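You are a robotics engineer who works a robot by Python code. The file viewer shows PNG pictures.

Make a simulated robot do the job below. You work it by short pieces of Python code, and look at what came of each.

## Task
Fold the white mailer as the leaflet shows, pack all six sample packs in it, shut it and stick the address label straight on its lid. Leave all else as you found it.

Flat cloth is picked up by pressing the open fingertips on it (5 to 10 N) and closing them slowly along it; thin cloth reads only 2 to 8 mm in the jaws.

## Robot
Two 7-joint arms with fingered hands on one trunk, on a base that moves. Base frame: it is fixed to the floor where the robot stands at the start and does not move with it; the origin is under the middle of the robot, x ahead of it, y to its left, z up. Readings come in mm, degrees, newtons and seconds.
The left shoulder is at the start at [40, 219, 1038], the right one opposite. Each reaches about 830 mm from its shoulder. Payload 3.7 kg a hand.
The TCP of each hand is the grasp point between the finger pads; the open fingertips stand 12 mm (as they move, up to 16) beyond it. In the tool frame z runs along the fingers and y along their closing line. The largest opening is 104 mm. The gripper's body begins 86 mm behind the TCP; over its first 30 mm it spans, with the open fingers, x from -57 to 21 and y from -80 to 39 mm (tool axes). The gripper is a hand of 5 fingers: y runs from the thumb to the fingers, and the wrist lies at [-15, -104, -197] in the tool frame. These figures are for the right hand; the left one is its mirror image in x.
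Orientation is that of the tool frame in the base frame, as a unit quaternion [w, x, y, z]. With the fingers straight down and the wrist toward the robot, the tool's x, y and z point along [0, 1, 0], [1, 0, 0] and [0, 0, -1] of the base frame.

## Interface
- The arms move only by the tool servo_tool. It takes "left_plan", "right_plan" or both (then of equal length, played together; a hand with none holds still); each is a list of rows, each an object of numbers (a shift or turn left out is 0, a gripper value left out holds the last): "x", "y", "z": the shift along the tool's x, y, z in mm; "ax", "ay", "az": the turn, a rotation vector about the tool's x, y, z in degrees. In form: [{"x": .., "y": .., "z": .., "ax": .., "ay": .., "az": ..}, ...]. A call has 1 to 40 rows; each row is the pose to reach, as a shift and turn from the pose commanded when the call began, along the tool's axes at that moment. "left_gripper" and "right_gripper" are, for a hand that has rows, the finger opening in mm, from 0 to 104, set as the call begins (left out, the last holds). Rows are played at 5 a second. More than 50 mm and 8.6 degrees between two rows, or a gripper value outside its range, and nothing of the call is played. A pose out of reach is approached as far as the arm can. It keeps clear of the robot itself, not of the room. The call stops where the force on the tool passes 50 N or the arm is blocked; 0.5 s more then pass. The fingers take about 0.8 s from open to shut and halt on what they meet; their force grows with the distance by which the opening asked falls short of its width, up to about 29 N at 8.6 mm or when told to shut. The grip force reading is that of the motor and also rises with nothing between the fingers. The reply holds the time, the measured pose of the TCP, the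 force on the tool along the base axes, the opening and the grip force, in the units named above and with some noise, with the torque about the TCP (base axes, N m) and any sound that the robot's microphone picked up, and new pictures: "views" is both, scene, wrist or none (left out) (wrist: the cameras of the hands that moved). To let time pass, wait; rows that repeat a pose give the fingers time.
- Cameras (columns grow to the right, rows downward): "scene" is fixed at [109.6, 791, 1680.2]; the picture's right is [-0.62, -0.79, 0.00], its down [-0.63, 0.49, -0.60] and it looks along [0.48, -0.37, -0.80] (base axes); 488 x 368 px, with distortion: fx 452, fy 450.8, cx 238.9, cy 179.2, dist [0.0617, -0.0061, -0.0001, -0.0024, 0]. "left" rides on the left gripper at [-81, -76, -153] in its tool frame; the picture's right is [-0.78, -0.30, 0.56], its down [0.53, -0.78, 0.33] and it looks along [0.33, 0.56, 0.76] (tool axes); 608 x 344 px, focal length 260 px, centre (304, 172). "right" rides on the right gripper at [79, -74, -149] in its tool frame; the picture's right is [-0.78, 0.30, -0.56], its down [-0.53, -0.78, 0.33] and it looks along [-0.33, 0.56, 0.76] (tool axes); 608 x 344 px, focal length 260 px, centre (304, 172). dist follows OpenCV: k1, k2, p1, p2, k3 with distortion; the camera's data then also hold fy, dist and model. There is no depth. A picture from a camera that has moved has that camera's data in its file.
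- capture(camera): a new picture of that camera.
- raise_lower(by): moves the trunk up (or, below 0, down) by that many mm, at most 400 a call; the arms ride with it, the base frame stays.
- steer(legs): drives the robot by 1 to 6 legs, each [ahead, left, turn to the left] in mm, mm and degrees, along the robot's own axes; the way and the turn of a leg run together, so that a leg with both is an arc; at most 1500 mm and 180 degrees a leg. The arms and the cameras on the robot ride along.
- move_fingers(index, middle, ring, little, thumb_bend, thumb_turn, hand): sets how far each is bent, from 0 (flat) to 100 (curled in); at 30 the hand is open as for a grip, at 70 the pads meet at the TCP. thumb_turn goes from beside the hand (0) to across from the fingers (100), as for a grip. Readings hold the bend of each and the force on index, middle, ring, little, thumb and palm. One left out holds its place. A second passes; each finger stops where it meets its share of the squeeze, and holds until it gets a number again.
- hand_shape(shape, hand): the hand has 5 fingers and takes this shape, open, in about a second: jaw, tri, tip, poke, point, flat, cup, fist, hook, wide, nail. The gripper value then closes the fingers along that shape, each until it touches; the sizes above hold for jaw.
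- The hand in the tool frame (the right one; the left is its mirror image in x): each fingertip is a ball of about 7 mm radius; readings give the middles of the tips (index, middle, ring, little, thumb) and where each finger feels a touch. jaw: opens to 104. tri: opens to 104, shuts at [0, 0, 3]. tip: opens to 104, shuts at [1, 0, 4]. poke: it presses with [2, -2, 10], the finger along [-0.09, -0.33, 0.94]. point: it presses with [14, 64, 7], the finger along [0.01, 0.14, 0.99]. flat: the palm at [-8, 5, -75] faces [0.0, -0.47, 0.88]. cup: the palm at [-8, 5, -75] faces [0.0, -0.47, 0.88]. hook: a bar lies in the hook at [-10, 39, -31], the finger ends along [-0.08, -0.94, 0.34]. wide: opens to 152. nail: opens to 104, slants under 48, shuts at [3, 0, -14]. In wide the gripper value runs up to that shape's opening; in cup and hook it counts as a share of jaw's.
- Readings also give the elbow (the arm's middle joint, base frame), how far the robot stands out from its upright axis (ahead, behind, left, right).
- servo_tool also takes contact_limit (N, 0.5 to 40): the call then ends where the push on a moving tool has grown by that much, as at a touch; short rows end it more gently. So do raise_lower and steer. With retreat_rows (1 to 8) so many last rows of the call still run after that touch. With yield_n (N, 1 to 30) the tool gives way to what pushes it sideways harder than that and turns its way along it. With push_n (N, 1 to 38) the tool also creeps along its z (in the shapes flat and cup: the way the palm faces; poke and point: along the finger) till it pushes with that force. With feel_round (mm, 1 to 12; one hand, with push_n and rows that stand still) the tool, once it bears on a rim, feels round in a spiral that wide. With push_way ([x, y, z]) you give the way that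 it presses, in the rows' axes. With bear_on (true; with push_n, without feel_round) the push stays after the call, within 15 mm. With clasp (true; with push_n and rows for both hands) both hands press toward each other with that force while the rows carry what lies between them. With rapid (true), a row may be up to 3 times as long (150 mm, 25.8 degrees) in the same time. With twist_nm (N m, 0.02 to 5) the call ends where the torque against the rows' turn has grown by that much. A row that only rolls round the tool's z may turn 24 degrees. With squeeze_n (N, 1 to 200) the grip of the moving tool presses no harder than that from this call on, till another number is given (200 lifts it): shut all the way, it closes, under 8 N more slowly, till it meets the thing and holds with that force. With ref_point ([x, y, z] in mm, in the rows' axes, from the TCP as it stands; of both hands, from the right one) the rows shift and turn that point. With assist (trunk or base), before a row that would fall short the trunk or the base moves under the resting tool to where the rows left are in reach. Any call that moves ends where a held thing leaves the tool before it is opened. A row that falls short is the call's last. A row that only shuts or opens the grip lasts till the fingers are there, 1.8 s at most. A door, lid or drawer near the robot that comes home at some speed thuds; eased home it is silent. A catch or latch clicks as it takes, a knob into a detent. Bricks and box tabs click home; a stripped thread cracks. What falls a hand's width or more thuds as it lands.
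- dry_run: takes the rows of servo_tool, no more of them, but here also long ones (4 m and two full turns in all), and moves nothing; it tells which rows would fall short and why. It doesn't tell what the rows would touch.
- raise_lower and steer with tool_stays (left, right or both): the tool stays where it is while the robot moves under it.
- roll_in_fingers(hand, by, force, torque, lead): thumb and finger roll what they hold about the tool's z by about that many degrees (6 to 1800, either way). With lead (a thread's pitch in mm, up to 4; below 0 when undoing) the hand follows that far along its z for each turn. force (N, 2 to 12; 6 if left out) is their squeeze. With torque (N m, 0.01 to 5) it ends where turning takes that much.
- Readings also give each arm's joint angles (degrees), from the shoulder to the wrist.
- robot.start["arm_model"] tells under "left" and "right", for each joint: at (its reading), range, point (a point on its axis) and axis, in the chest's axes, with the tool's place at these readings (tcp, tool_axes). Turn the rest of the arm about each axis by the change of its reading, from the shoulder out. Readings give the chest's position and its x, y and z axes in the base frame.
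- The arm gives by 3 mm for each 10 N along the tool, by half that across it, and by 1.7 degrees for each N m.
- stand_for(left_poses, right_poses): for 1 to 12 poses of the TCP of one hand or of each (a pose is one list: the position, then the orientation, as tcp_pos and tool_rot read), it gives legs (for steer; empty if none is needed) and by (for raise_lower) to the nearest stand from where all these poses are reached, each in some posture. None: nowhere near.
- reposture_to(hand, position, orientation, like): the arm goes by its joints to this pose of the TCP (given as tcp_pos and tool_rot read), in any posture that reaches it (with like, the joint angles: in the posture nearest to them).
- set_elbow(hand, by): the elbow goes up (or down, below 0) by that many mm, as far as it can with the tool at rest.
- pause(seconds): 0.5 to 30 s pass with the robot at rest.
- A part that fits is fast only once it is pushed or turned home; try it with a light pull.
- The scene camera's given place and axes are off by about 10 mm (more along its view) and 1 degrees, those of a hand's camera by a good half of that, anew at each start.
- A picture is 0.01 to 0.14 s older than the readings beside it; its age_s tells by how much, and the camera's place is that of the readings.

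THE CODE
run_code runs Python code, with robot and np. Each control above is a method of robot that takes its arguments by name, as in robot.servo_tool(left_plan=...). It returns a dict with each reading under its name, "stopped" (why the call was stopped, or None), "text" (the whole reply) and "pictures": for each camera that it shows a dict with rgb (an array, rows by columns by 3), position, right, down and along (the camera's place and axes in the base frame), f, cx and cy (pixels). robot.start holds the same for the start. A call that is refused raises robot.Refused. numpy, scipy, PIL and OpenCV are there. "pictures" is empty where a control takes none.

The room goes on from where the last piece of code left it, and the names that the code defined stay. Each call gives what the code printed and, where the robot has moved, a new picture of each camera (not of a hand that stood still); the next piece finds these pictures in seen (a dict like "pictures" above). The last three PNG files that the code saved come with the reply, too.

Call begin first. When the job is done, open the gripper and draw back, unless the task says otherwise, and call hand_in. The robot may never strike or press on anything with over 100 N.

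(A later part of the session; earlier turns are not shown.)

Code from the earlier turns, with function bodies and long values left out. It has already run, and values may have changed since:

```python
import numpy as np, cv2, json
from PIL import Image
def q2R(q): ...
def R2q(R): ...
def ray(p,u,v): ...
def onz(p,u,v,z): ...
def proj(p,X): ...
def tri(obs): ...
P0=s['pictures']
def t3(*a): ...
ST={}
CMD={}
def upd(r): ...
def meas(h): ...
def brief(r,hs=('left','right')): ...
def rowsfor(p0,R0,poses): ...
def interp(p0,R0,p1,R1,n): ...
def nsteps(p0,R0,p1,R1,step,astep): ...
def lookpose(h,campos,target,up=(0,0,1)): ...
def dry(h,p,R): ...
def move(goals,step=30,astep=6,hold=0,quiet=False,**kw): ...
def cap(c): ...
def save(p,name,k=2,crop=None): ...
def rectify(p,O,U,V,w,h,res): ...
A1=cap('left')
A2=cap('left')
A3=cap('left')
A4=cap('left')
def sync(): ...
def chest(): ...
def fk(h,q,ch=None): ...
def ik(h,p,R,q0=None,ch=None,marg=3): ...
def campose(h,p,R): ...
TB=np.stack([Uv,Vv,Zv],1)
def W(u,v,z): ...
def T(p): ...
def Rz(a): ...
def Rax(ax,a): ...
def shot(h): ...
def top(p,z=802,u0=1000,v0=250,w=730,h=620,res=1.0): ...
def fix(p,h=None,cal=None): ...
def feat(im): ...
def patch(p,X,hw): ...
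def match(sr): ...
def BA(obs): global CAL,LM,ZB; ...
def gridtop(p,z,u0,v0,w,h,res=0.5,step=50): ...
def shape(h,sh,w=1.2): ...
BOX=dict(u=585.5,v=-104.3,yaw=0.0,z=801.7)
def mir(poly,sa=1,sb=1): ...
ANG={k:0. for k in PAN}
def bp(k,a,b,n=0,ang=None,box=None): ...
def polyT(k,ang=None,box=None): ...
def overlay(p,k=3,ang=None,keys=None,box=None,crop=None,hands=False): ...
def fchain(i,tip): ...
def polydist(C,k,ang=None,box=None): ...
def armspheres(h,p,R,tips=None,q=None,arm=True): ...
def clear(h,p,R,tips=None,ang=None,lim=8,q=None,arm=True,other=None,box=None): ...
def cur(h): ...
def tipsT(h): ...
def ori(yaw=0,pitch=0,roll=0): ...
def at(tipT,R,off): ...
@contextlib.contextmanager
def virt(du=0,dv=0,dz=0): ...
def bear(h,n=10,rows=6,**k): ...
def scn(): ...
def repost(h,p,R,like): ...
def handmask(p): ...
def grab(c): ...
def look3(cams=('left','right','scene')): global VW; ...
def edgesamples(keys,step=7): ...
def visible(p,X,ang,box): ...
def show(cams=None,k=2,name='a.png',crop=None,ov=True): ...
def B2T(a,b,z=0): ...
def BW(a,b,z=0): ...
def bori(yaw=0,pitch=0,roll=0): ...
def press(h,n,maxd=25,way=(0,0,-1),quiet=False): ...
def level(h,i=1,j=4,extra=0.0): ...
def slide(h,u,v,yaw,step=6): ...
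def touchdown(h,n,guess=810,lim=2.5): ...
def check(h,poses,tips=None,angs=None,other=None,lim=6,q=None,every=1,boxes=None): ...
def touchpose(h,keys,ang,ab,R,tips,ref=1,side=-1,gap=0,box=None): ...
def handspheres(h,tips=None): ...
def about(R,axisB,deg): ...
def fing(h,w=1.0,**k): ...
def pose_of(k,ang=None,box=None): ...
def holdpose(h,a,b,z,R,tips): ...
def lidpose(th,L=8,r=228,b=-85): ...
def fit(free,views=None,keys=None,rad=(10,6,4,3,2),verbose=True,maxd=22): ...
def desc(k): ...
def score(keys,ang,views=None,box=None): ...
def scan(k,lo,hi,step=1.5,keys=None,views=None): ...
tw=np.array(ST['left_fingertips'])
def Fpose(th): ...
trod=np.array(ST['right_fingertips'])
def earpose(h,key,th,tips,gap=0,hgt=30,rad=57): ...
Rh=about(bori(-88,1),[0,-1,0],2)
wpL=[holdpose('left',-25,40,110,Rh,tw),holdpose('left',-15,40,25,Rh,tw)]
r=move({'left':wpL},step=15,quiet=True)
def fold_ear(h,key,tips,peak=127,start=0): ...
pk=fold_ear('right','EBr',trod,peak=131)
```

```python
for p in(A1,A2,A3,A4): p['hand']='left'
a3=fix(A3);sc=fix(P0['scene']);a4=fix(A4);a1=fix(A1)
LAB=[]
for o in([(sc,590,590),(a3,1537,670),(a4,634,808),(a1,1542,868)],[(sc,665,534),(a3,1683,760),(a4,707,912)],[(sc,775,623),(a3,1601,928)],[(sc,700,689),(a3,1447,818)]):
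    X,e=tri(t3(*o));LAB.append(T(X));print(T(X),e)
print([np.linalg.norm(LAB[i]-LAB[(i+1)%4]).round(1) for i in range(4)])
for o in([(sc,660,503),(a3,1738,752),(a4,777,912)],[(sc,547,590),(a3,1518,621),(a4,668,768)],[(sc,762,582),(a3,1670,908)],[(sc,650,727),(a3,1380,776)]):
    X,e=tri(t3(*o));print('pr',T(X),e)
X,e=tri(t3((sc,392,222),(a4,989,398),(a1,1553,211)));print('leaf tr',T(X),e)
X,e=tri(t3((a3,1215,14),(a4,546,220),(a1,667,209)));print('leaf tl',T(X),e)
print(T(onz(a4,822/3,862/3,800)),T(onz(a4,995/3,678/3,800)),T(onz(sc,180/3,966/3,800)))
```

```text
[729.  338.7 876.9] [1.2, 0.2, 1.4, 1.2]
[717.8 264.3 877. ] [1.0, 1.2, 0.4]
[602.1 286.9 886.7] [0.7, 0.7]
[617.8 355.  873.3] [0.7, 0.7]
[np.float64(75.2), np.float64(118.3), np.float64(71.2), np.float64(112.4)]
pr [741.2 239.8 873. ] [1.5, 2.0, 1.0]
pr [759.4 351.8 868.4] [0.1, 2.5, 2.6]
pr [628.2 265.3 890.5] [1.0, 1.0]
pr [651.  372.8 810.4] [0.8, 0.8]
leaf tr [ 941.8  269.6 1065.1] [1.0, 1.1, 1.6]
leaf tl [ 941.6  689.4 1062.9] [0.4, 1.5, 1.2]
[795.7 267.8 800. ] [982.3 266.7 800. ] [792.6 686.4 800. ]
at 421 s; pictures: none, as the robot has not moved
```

```python
p,R=CMD['left']
r=move({'left':[(p+[0,0,15],R),holdpose('left',-20,40,115,Rh,tw),(BW(-110,200,150),bori(-55,4))]},step=15,quiet=True);print(r.get('stopped'))
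shape('left','point',1.0);shape('right','wide',0.5);fing('left',1.0,index=0)
RhR=about(bori(88,1),[0,-1,0],2)
r=move({'right':(BW(-20,-60,130),RhR)},right_gripper=130,hold=3,quiet=True)
twR=np.array(ST['right_fingertips']);trodL=np.array(ST['left_fingertips']);print(twR,trodL)
wpR=[holdpose('right',-15,-20,110,RhR,twR),holdpose('right',-12,-20,25,RhR,twR)]
q=check('right',wpR,twR,[{},{'EBl':130,'EFl':130,'B':92}],lim=20);oth=armspheres('right',*wpR[1],twR,q)
for key in('EBl','EFl'):
    pp=[earpose('left',key,0,trodL,gap=28)]+[earpose('left',key,t,trodL) for t in(0,30,60,90,130)]
    print([x[2] for x in pp])
    check('left',[x[0] for x in pp],trodL,[{}]+[x[1] for x in pp[1:]],other=oth,lim=25)
```

```text
None
[0.0, 100.0, 100.0, 100.0, 100.0, 87.0] [-18.1, 31.6, -26.8] [0.1, 0.0, 0.0, 0.1, 0.0, 0.1]
[[  6.6  71.3  -6.4]
 [-10.5  71.6  -4.4]
 [-27.8  72.4  -8.2]
 [-43.9  67.9 -27.5]
 [  0.1 -73.8  -5.7]] [[-11.9  97.6 -26.9]
 [  8.9  -6.9 -58.4]
 [ 25.3  -9.7 -62.6]
 [ 36.8  -8.8 -66.7]
 [-18.1  31.6 -26.8]]
r 0 [ 554.1 -115.1  906.5] [ 66  13 -61 101  81 -79 -20]  {}
r 1 [ 557.1 -114.5  821.5] [ 58  14 -66  98  75 -72 -26]  {'base': (16.3, 'thumb3'), 'EFl': (13.0, 'index2'), 'EBl': (12.3, 'ring2'), 'table': (18.8, 'thumb3')}
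['index2', 'index2', 'index3', 'index3', 'index3', 'index3']
l 0 [642.4 201.4 799.3] [ 48  61 -44  66 111 -83 -84]  {'EBl': (19.9, 'index2'), 'table': (17.8, 'thumb2'), 'printer': (-10.5, 'thumb1')}
l 1 [614.9 196.3 798.3] [ 42  67 -44  75 114 -79 -82]  {'EBl': (0.0, 'index2'), 'Sl': (22.9, 'index3'), 'Il': (14.3, 'thumb2'), 'table': (16.8, 'thumb2'), 'printer': (-7.8, 'palm')}
l 2 [584.  187.  797.3] [ 36  74 -44  85 118 -72 -80]  {'EBl': (0.0, 'index3'), 'Sl': (21.4, 'index3'), 'Il': (13.3, 'thumb2'), 'table': (15.8, 'thumb2'), 'printer': (-6.5, 'palm')}
l 3 [561.5 164.6 796.5] [ 32  79 -45  94 120 -64 -76]  {'EBl': (-0.0, 'index3'), 'Sl': (20.6, 'index3'), 'Rl': (17.3, 'thumb3'), 'Il': (12.5, 'thumb2'), 'table': (15.0, 'thumb2'), 'printer': (7.8, 'palm')}
l 4 [548.2 134.1 796. ] [ 29  83 -46 104 118 -54 -68]  {'base': (20.6, 'index3'), 'EBl': (0.0, 'index3'), 'Sl': (13.2, 'thumb3'), 'Rl': (12.1, 'thumb2'), 'Il': (12.1, 'thumb2'), 'table': (14.6, 'thumb2')}
l 5 [554.1  95.3 796.3] [ 31  81 -47 110 109 -48 -52]  {'base': (20.5, 'index3'), 'EBl': (0.0, 'index3'), 'Sl': (12.3, 'thumb2'), 'Rl': (23.2, 'ring1'), 'table': (14.8, 'thumb2')}
['index3', 'index3', 'index3', 'index3', 'index3', 'index3']
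l 0 [376.1 147.4 798.1] [ 55 118 -97 132 132 -28 -83]  {'EFl': (21.8, 'index3')}
l 1 [403.6 152.6 798.1] [ 54 114 -93 128 131 -29 -79]  {'EFl': (0.0, 'index3'), 'Sl': (22.9, 'index3'), 'Il': (24.7, 'ring1')}
l 2 [438.6 157.  798.1] [ 55 107 -88 122 130 -35 -76]  {'EFl': (-0.0, 'index3'), 'Sl': (22.2, 'index3'), 'Il': (16.2, 'middle1'), 'table': (24.9, 'index3')}
l 3 [470.6 145.9 798.1] [ 56 101 -84 119 126 -38 -71]  {'EFl': (-0.0, 'index3'), 'Sl': (20.0, 'thumb3'), 'Rl': (17.8, 'thumb3'), 'Il': (14.1, 'thumb2'), 'table': (18.7, 'middle1')}
l 4 [500.8 125.3 798.1] [ 58  92 -81 114 123 -46 -71]  {'base': (22.6, 'index3'), 'EFl': (-0.0, 'index3'), 'Sl': (15.2, 'thumb3'), 'Rl': (14.1, 'thumb2'), 'Il': (14.1, 'thumb2'), 'table': (16.6, 'thumb2')}
l 5 [518.6  88.3 798.1] [ 61  83 -80 111 120 -53 -72]  {'base': (22.2, 'index3'), 'EFl': (-0.0, 'index3'), 'Sl': (14.1, 'thumb2'), 'table': (16.6, 'thumb2')}
at 435 s; pictures: scene, right, left
```

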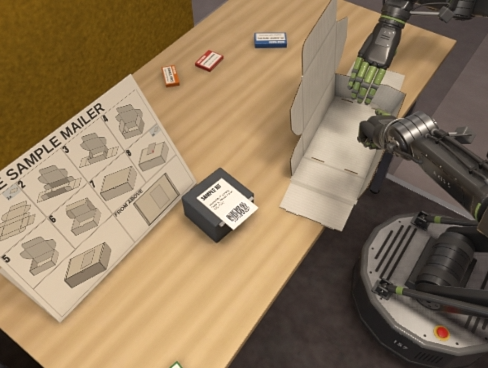

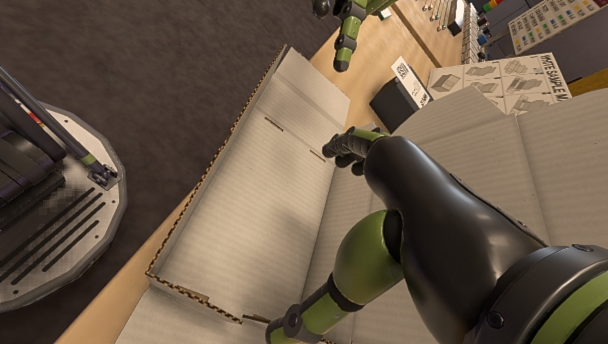

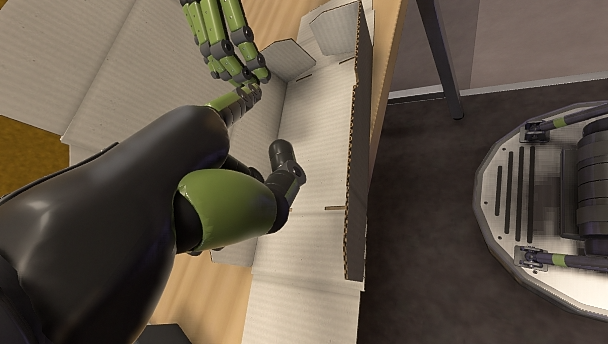

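```python
r=move({'left':(CMD['left'][0]+W(-30,60,30),None)},quiet=True)
Rg=bori(15,0)
r=move({'right':(BW(-75,-40,150),Rg)},quiet=True)
shape('right','jaw',0.5)
Rg=bori(0,-3)
r=move({'right':(BW(-88,-30,125),Rg)},right_gripper=45,hold=3,quiet=True)
look3();fit(['F','B','u','v','yaw'],rad=(4,3,2))
G=bp('F',-81.5-58,-30,0);tj=np.array(ST['right_fingertips'])
check('right',[(TB@G,Rg)],tj,lim=25)
show(['right','left'])
```

```text
{'F': 80.3, 'B': 82.2, 'u': 569.9, 'v': -92.9, 'yaw': 10.1} med 0.44 n 1254
r 0 [ 485.3 -138.5  858.9] [  82    5  -93  125   49 -103  106]  {'F': (19.3, 'index3')}
at 442 s; pictures: scene, right, left, a.png
```

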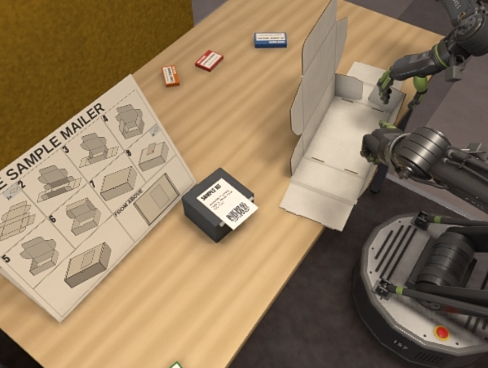

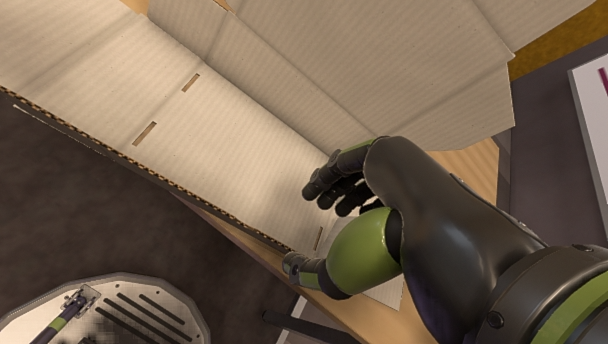

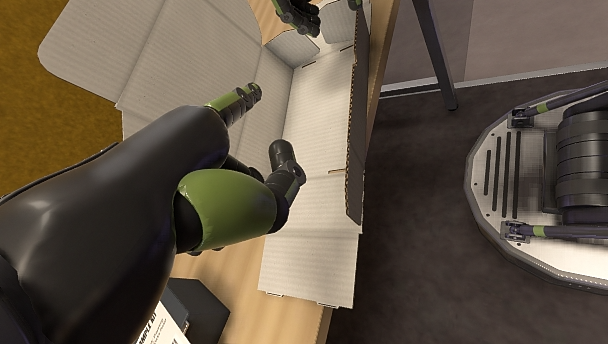

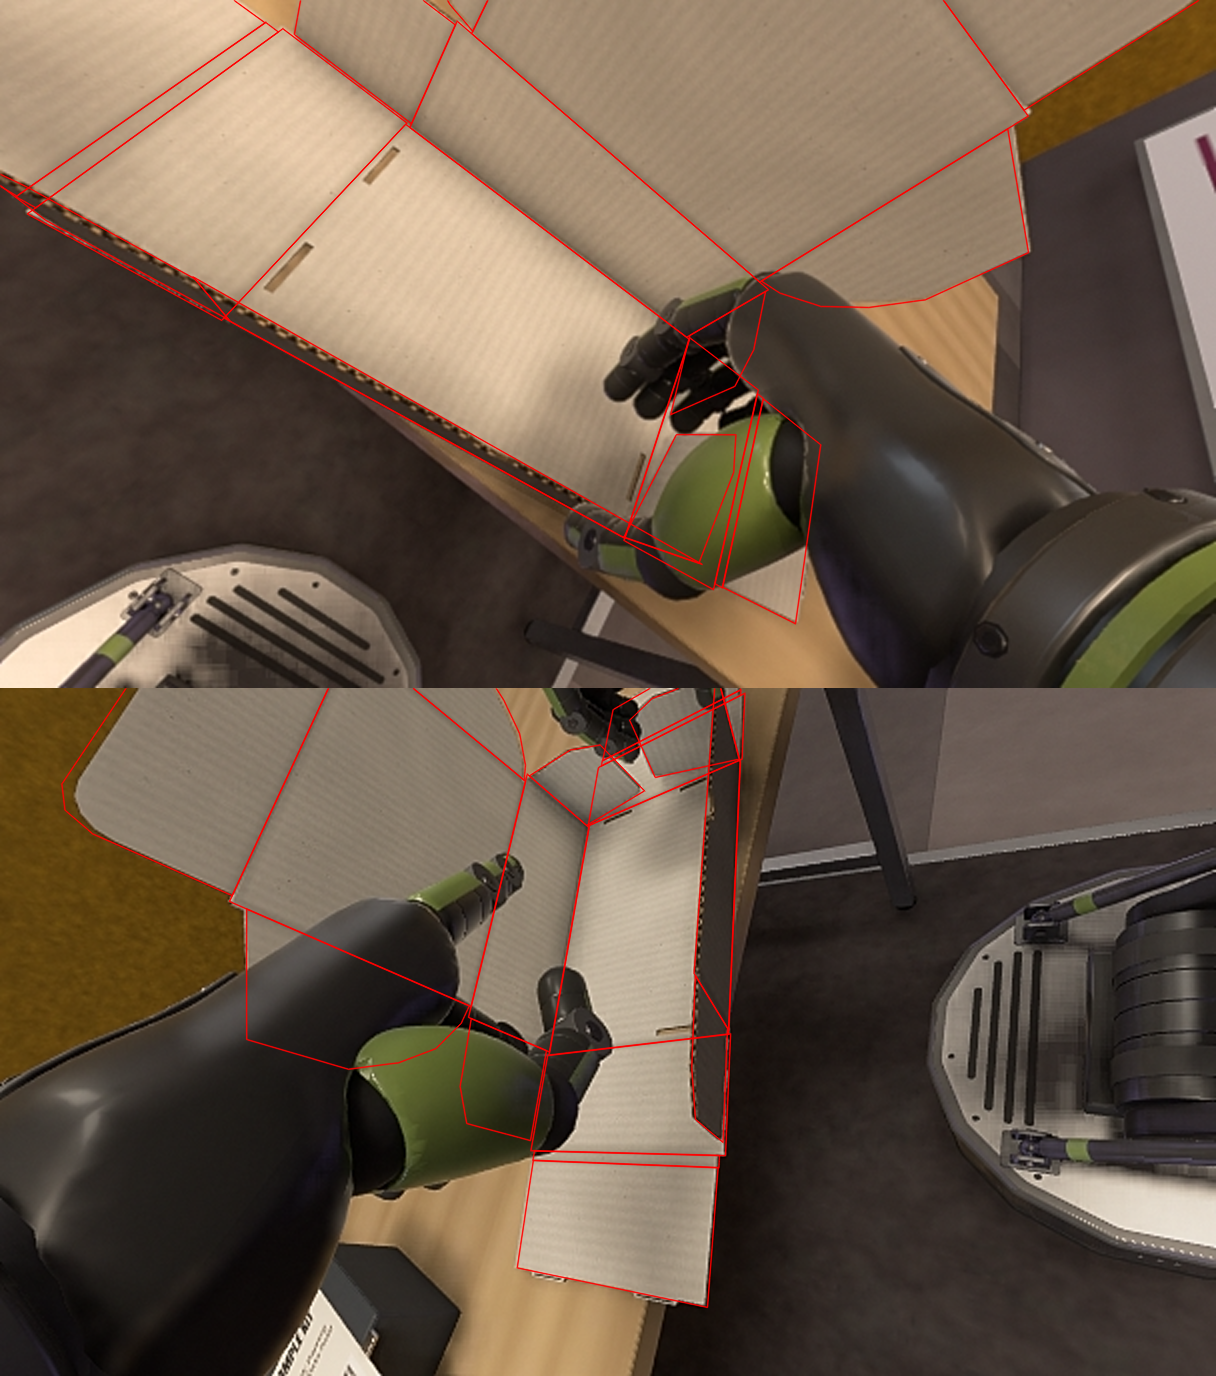

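```python
Rg=bori(0,6);G=bp('F',-81.5-60,-30,0)
r=move({'right':[(TB@G+W(-4,0,45),Rg),(TB@G,Rg)]},step=8,contact_limit=3,quiet=True);print(r.get('stopped'))
r=move({'right':(None,None)},right_gripper=12,hold=3,quiet=True)
r=move({'right':(None,None)},right_gripper=0,squeeze_n=10,hold=6)
c0=W(BOX['u'],BOX['v'],0);c1=W(535,-175,0);Rr=Rz(-BOX['yaw']);p,R=CMD['right']
print(robot.dry_run(right_plan=rowsfor(p,R,[(c1+Rr@(p-c0),Rr@R)]))['text'][:100])
slide('right',535,-175,0)
look3();fit(['F','B','u','v','yaw'],rad=(12,8,4,3,2));show(['left','scene'])
```

```text
None
right: p=[502.9, 4.8, 861.8] F=[-0.8, 0.4, -0.4] w=0.2 ff=[4.5, 2.3, 2.0, 0.4, 9.3, 0.0]
  >right joints allow a turn about the tool's z of: [60.0, -80.0]
every row is in reach
right fingertips at the last pose, as now bent (base frame): [[488.0, -63.0, 8
None [-0.7  0.6 -0.1] [5.0, 2.1, 2.0, 0.1, 9.2, 0.1]
{'F': 81.3, 'B': 83.3, 'u': 536.5, 'v': -179.3, 'yaw': -3.0} med 0.38 n 1154
at 453 s; pictures: scene, right, a.png
```

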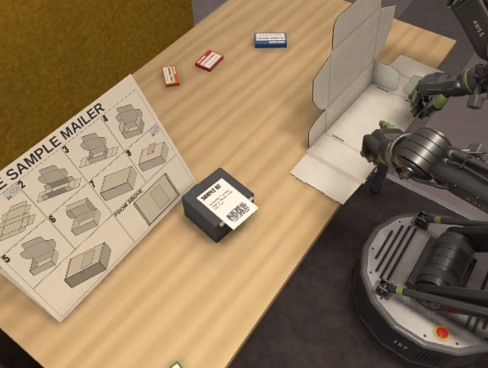

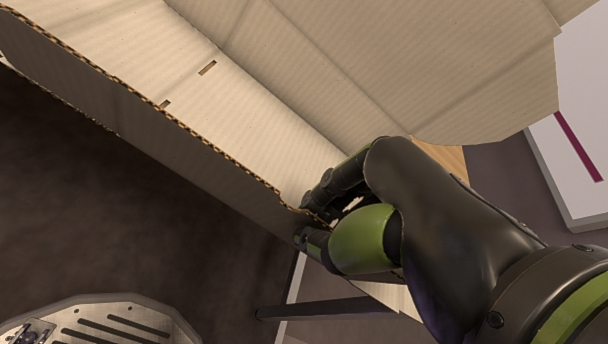

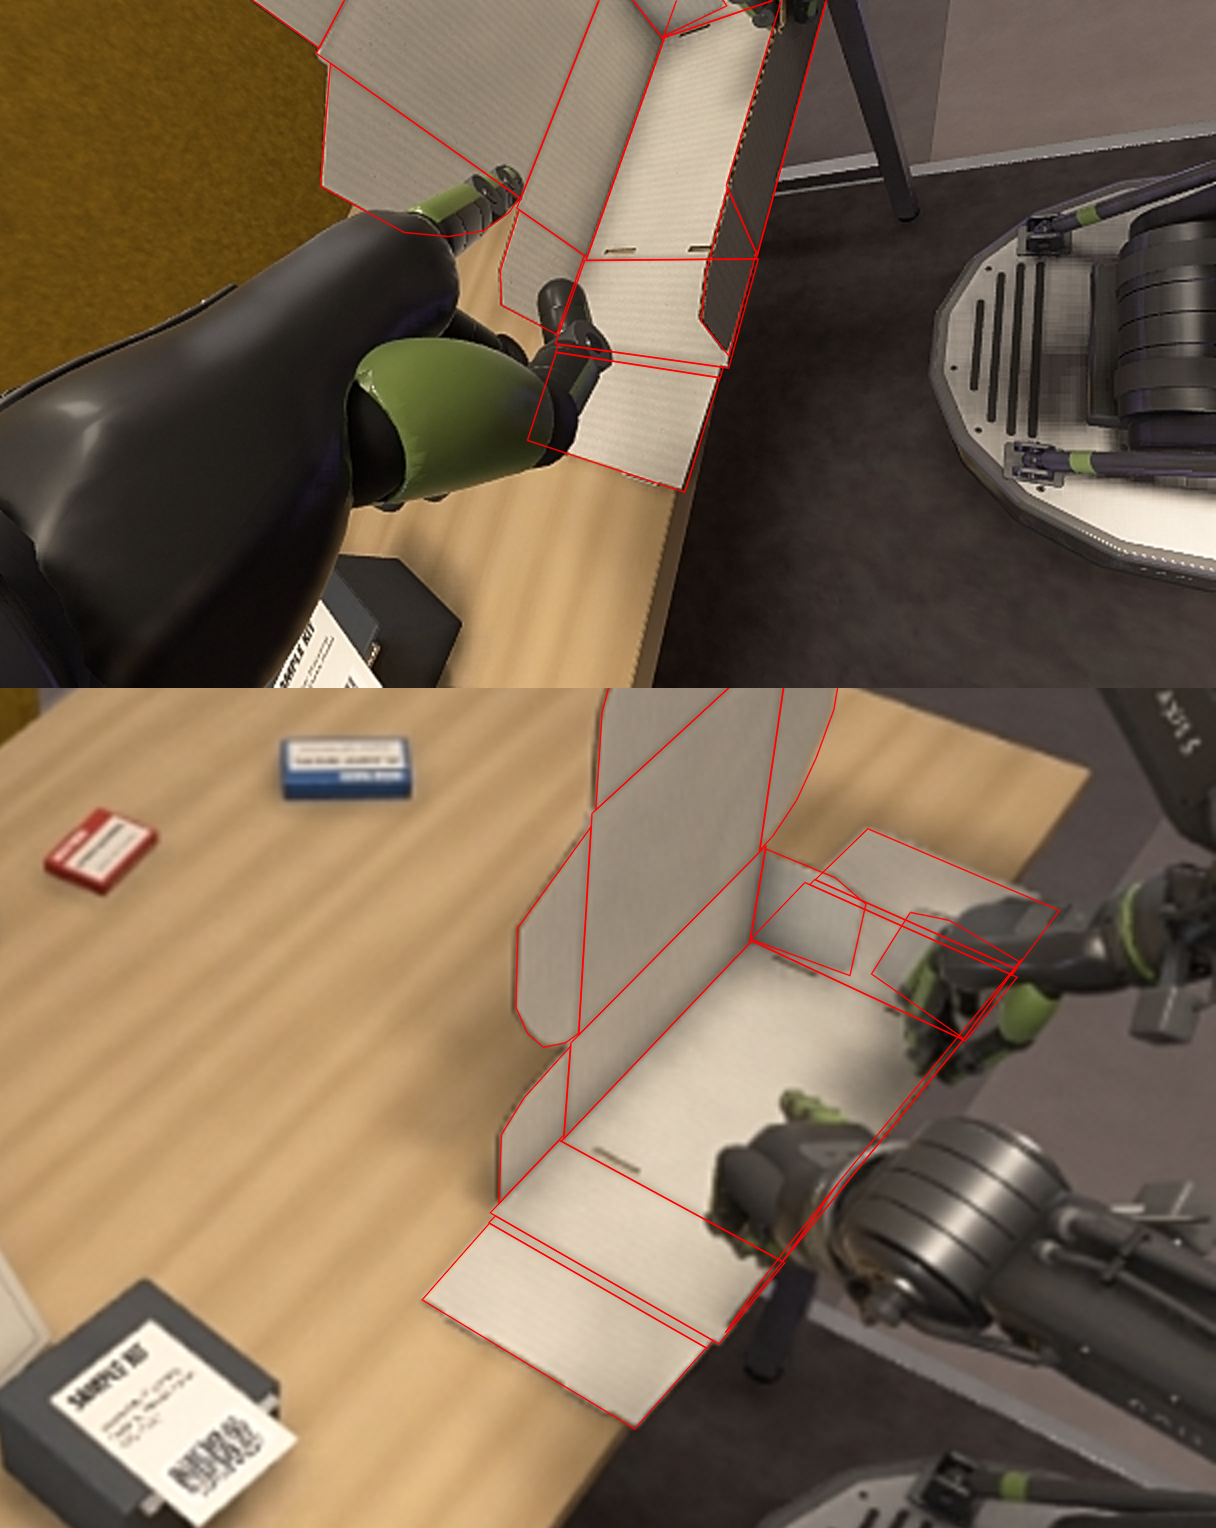

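```python
slide('right',534,-178,0.3)
r=move({'right':(None,None)},right_gripper=40,squeeze_n=200,hold=4,quiet=True)
r=move({'right':[(CMD['right'][0]+[0,0,70],None),(BW(-50,-50,150),bori(70,0))]},step=15,quiet=True)
shape('right','wide',0.5)
r=upd(robot.steer(legs=[[-40,25,0]]));sync();print(T(chest()[0]))
RhR=about(bori(88,1),[0,-1,0],2)
r=move({'right':(BW(-25,-30,120),RhR),'left':(BW(-90,230,160),bori(-55,4))},right_gripper=130,hold=3,quiet=True)
look3();fit(['F','B','u','v','yaw'],rad=(6,4,3,2))
RhR=about(bori(88,1),[0,-1,0],2)
wpR=[holdpose('right',-15,-20,110,RhR,twR),holdpose('right',-12,-20,25,RhR,twR)]
q=check('right',wpR,twR,[{},{'EBl':130,'EFl':130,'B':92}],lim=20);oth=armspheres('right',*wpR[1],twR,q)
for key in('EBl','EFl'):
    pp=[earpose('left',key,0,trodL,gap=28)]+[earpose('left',key,t,trodL) for t in(0,60,130)]
    check('left',[x[0] for x in pp],trodL,[{}]+[x[1] for x in pp[1:]],other=oth,lim=12)
```

```text
None [-0.1  0.4 -0.1] [6.2, 1.7, 1.1, 0.0, 9.2, 0.0]
[ 129.4 -178.9 1099.8]
{'F': 81.7, 'B': 84.0, 'u': 534.0, 'v': -182.5, 'yaw': -2.7} med 0.44 n 1205
r 0 [ 513.2 -200.1  906.5] [ 134   20 -144  117   -9   15  113]  {}
r 1 [ 516.2 -200.3  821.5] [ 119   20 -144  115  -27    6  122]  {'base': (16.3, 'thumb3'), 'EFl': (12.7, 'index2'), 'EBl': (12.3, 'ring2'), 'table': (18.8, 'thumb3')}
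l 0 [671.7  87.7 799.3] [ 62  41 -56  57 106 -85 -83]  {}
l 1 [643.8  89.  798.3] [ 59  47 -56  67 107 -82 -80]  {'EBl': (0.0, 'index2')}
l 2 [584.5  70.4 796.5] [ 51  57 -55  89 108 -73 -69]  {'EBl': (0.0, 'index3')}
l 3 [561.5   4.6 796.3] [ 48  57 -57 104  96 -60 -45]  {'EBl': (-0.0, 'index3')}
l 0 [400.1  96.2 798.1] [ 36  99 -67 132 113 -31 -59]  {}
l 1 [428.1  94.9 798.1] [ 37  94 -65 128 111 -35 -55]  {'EFl': (-0.0, 'index3')}
l 2 [491.8  73.1 798.1] [ 45  78 -63 116 108 -49 -53]  {'EFl': (-0.0, 'index3')}
l 3 [525.3   6.  798.1] [ 54  59 -65 105 107 -66 -62]  {'EFl': (0.0, 'index3')}
at 460 s; pictures: scene, right, left
```

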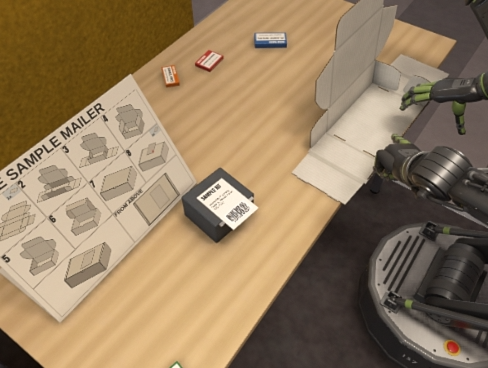

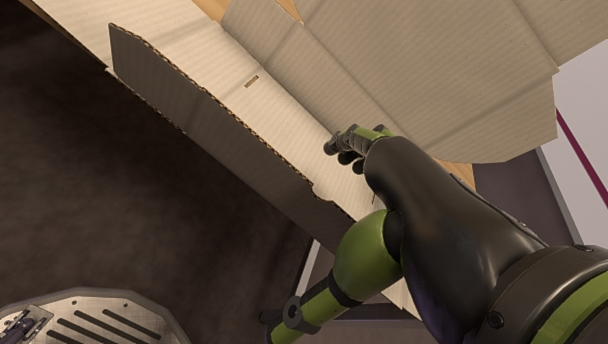

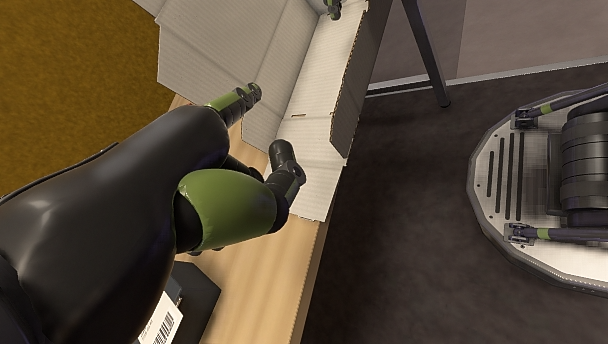

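```python
print(r['text'][-700:])
for h in('left','right'): print(h,T(meas(h)[0]),np.round(TB.T@meas(h)[1],2).tolist(),ST[h+'_joint angles'],T(ST[h+'_elbow']))
_move=move
def move(goals,**k):
    r=_move(goals,**k)
    if k.get('quiet'):
        for l in r['text'].split('\n'):
            if any(w in l for w in('out of reach','fall short','sound','heard','click','thud','blocked')): print('  !!',l[:260])
    return r
```

```text
-27.7, 74.6, -10.2], [-42.7, 70.5, -27.9], [-0.1, -72.0, -6.1]]
right_joint angles: [100.5, 4.0, -105.7, 144.0, 54.1, -103.3, 134.5]
right_elbow: [580.7, -251.5, 1152.9]
right hand out of reach, approached as far as the arm can: row 1 (row 1: joint 4 at its end (1 is at the shoulder); short by 5.0 mm and 3.0 degrees)
left joints allow a turn about the tool's z of: [190.0, -10.0]
right joints allow a turn about the tool's z of: [40.0, 0.0]
trunk travel left (down, up): [-338.0, 134.0]
robot x, y, heading: [178.1, -138.4, 16.5]
stands out: [426.0, 381.0, 564.0, 296.0]
chest position: [177.6, -136.2, 1099.9]
chest axes: [[0.9586, 0.2849, 0.0], [-0.2849, 0.9586, -0.0019], [-0.0005, 0.0018, 1.0]]
left [385.2 130.3 967.5] [[0.79, 0.61, 0.05], [0.62, -0.79, -0.05], [0.01, 0.06, -1.0]] [51.0, 124.4, -51.0, 138.8, 136.7, -45.7, -47.2] [  48.1  305.7 1217.2]
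right [ 407.3 -179.8  877.5] [[-0.11, 0.99, 0.1], [0.99, 0.11, 0.0], [-0.01, 0.1, -1.0]] [100.5, 4.0, -105.7, 144.0, 54.1, -103.3, 134.5] [ 487.5 -403.5 1152.9]
at 460 s; pictures: none, as the robot has not moved
```

```python
r=upd(robot.steer(legs=[[-90,0,0]],tool_stays='right'));sync();brief(r);print(ST['right_joint angles'],T(ST['right_elbow']))
r=move({'right':(CMD['right'][0]+W(10,0,70),None)},step=12);print(ST['right_joint angles'],T(ST['right_elbow']))
r=upd(robot.set_elbow(hand='right',by=-60));sync();print(ST['right_joint angles'],T(ST['right_elbow']))
```

```text
left: p=[249.6, 208.1, 968.6] F=[0.2, 0.2, -0.1] w=52.4 ff=[0.1, 0.0, 0.0, 0.0, 0.0, 0.0]
right: p=[442.3, -57.6, 878.2] F=[-0.6, 0.9, -0.6] w=131.4 ff=[0.0, 0.0, 0.0, 0.0, 0.1, 0.0]
[102.2, 15.2, -108.3, 132.4, 49.4, -88.8, 116.8] [ 386.7 -466.6 1160.5]
right: p=[452.0, -56.2, 947.1] F=[0.6, 0.6, 0.5] w=131.4 ff=[0.0, 0.0, 0.0, 0.0, 0.0, 0.0]
  >right joints allow a turn about the tool's z of: [100.0, -260.0]
[109.9, 18.5, -99.3, 130.8, 61.7, -88.6, 109.1] [ 373.9 -483.9 1199.4]
[98.5, 19.4, -89.2, 130.8, 57.3, -98.8, 103.0] [ 384.7 -487.6 1141.3]
at 465 s; pictures: scene, right, left
```

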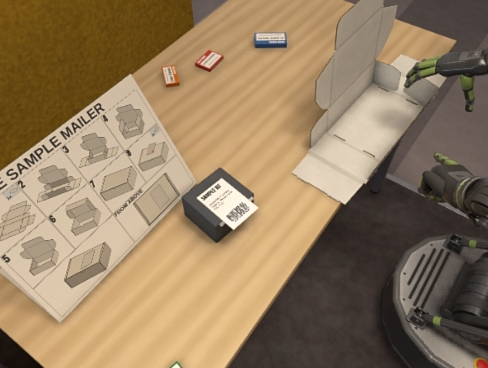

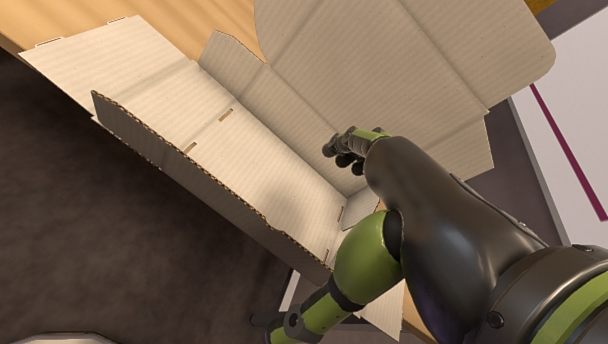

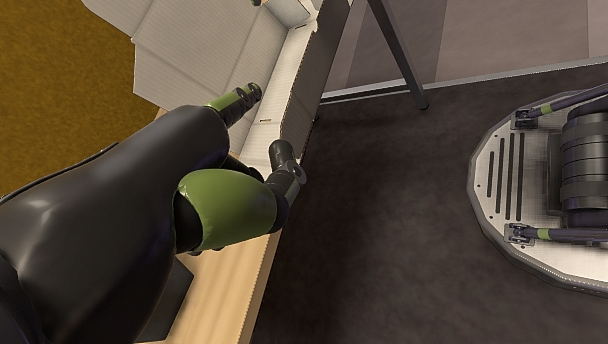

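```python
r=move({'right':(BW(-115,-30,145),RhR)})
print(ST['right_joint angles'])
r=upd(robot.steer(legs=[[90,0,0]]));sync();print(T(chest()[0]))
look3();fit(['F','B','u','v','yaw'],rad=(6,4,3,2))
RhR=about(bori(88,1),[0,-1,0],2)
wpR=[holdpose('right',-15,-20,110,RhR,twR),holdpose('right',-12,-20,25,RhR,twR)]
q=check('right',wpR,twR,[{},{'EBl':130,'EFl':130,'B':92}],lim=20)
```

```text
right: p=[458.4, -81.2, 946.9] F=[1.0, 1.3, -1.0] w=131.4 ff=[0.0, 0.0, 0.1, 0.1, 0.0, 0.0]
  >right joints allow a turn about the tool's z of: [200.0, -170.0]
[92.9, 41.5, -84.8, 118.2, 99.7, -57.2, -10.0]
[ 133.6 -181.2 1100.7]
{'F': 82.0, 'B': 84.0, 'u': 533.1, 'v': -181.7, 'yaw': -2.9} med 0.49 n 1289
r 0 [ 512.3 -199.3  906.5] [ 89  40 -88 118  93 -53  -9]  {}
r 1 [ 515.3 -199.5  821.5] [ 80  39 -94 115  83 -46 -11]  {'base': (16.3, 'thumb3'), 'EFl': (12.7, 'index2'), 'EBl': (12.3, 'ring2'), 'table': (18.8, 'thumb3')}
at 470 s; pictures: scene, right, left
```

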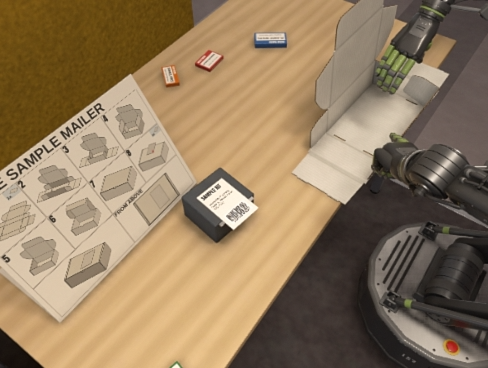

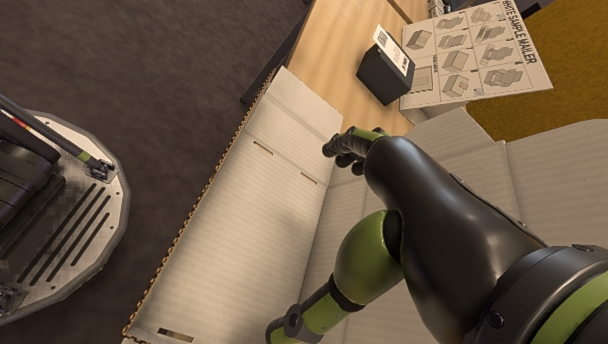

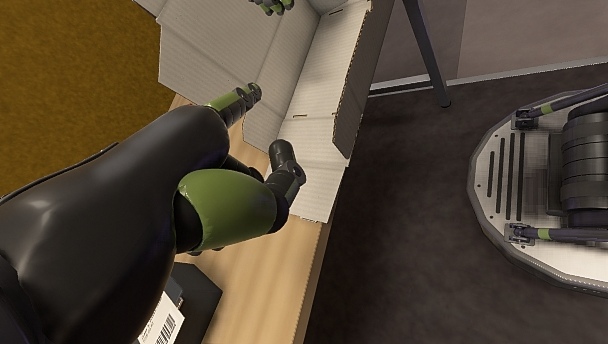

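```python
def earpose(h,key,th,tips,gap=0,hgt=30,rad=57):
    sg=1 if key[-1]=='l' else -1;sa=1 if key[1]=='B' else -1
    yw=np.interp(th,[0,60,130],[88,85,75] if sa>0 else [65,72,92])
    R=bori(-sg*yw,4)
    an={key:th,key[1]:ANG[key[1]]+np.interp(th,[0,60,130],[2,4,-2])}
    pz,d,nm=touchpose(h,key,an,(sa*(81.5+hgt),sg*(123.5+rad)),R,tips,ref=0,gap=gap)
    return pz,an,nm
r=move({'right':wpR},step=15,quiet=True);print(r.get('stopped'))
touchdown('right',14)
pk=fold_ear('left','EFl',trodL,peak=129)
look3();scan('F',70,92,1);scan('EFl',65,115,1.5);fit(['EFl','EFr','F','B','u','v','yaw'],rad=(3,2))
p0=earpose('left','EBl',0,trodL,gap=15)[0];out=BW(0,45,0)-BW(0,0,0)
check('left',[(p0[0]+out+[0,0,110],p0[1]),(p0[0]+out,p0[1]),p0],trodL,lim=20)
show(['left','scene'])
```

```text
None
touch True [812.1 811.2 815.5 835.5 810.2]
right press 8.3 F [ 0.3 -2.5 13.8] [0.1, 6.6, 0.0, 0.0, 8.0, 0.1] z 803.8
60 None [-0.5  0.1  0. ] [0.7, 0.0, 0.1, 0.0, 0.0, 0.1]
129 None [0.4 0.5 0.6] [1.0, 0.0, 0.0, 0.0, 0.1, 0.0]
F -> 80.0 [(80.0, 1583), (83.0, 984)]
EFl -> 92.0 [(92.0, 824), (108.5, 415), (75.5, 258)]
{'EFl': 90.6, 'EFr': 82.2, 'F': 78.8, 'B': 84.4, 'u': 535.3, 'v': -182.5, 'yaw': -2.6} med 0.48 n 876
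l 0 [665.6 133.3 906.5] [ 72  46 -54  58 108 -97 -79]  {}
l 1 [665.6 133.3 796.5] [ 62  44 -55  53 107 -88 -89]  {'table': (15.0, 'thumb2'), 'printer': (16.4, 'wrist')}
l 2 [663.6  88.3 796.5] [ 61  43 -56  60 106 -84 -82]  {'EBl': (13.5, 'index2'), 'Il': (18.8, 'thumb2'), 'table': (15.0, 'thumb2')}
at 496 s; pictures: scene, right, left, a.png
```

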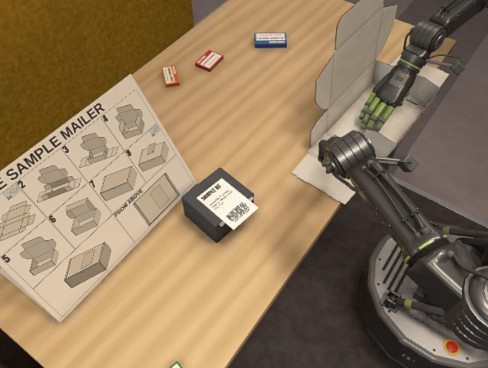

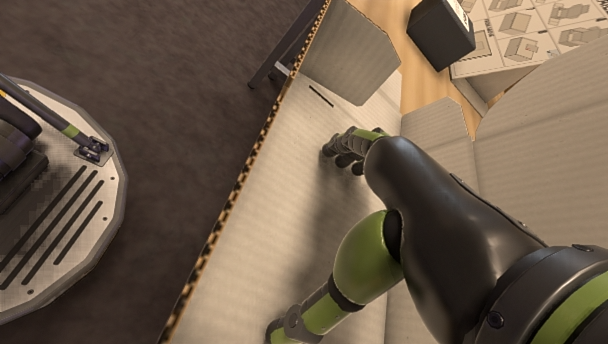

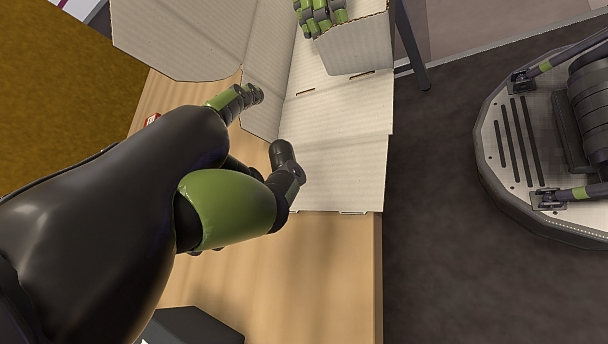

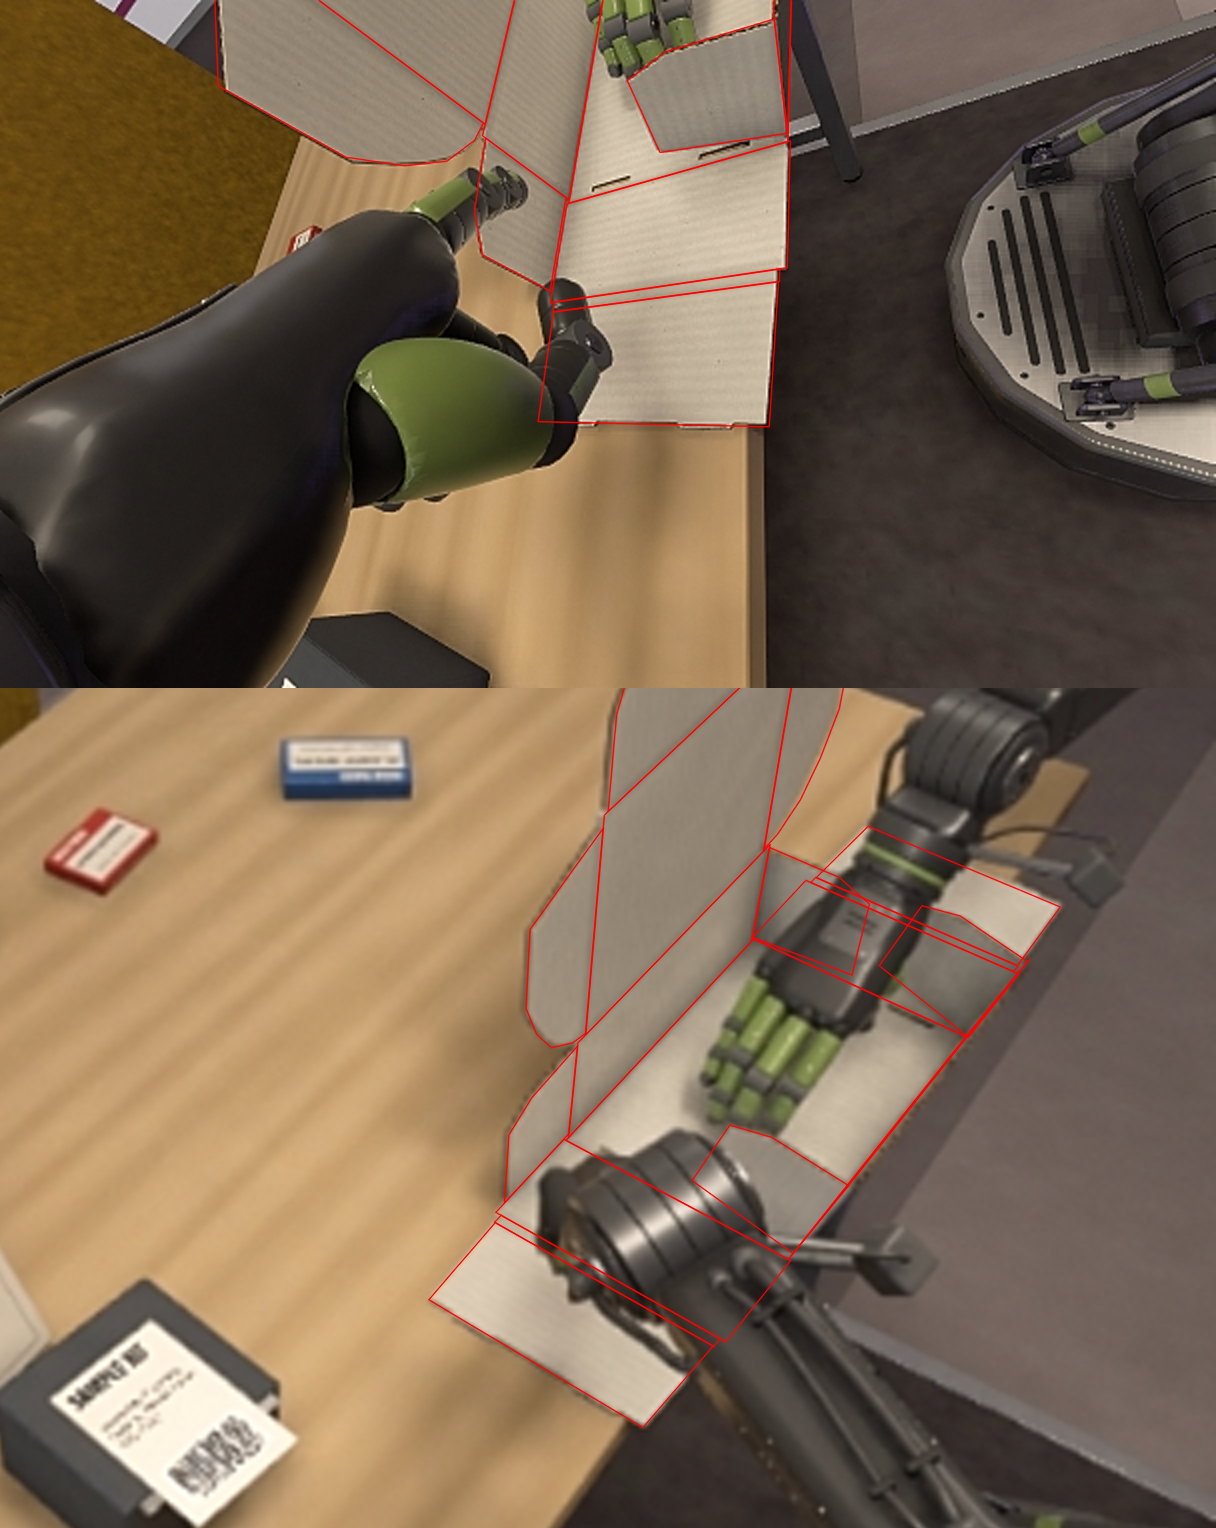

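```python
pk=fold_ear('left','EBl',trodL,peak=130)
look3();scan('B',72,98,1);scan('EBl',65,115,1.5);fit(['EBl','EFl','F','B','u','v','yaw'],rad=(3,2));show(['left','right'])
```

```text
60 None [ 1.2  1.1 -0.4] [0.8, 0.1, 0.1, 0.0, 0.0, 0.1]
130 None [-1.2  0.2  0.3] [1.2, 0.0, 0.1, 0.0, 0.1, 0.1]
B -> 82.0 [(82.0, 1469), (80.0, 1044), (91.0, 193)]
EBl -> 92.0 [(92.0, 737), (81.5, 271), (75.5, 228)]
{'EBl': 91.0, 'EFl': 91.9, 'F': 79.0, 'B': 81.8, 'u': 535.2, 'v': -182.1, 'yaw': -2.6} med 0.44 n 781
at 513 s; pictures: scene, left, a.png
```

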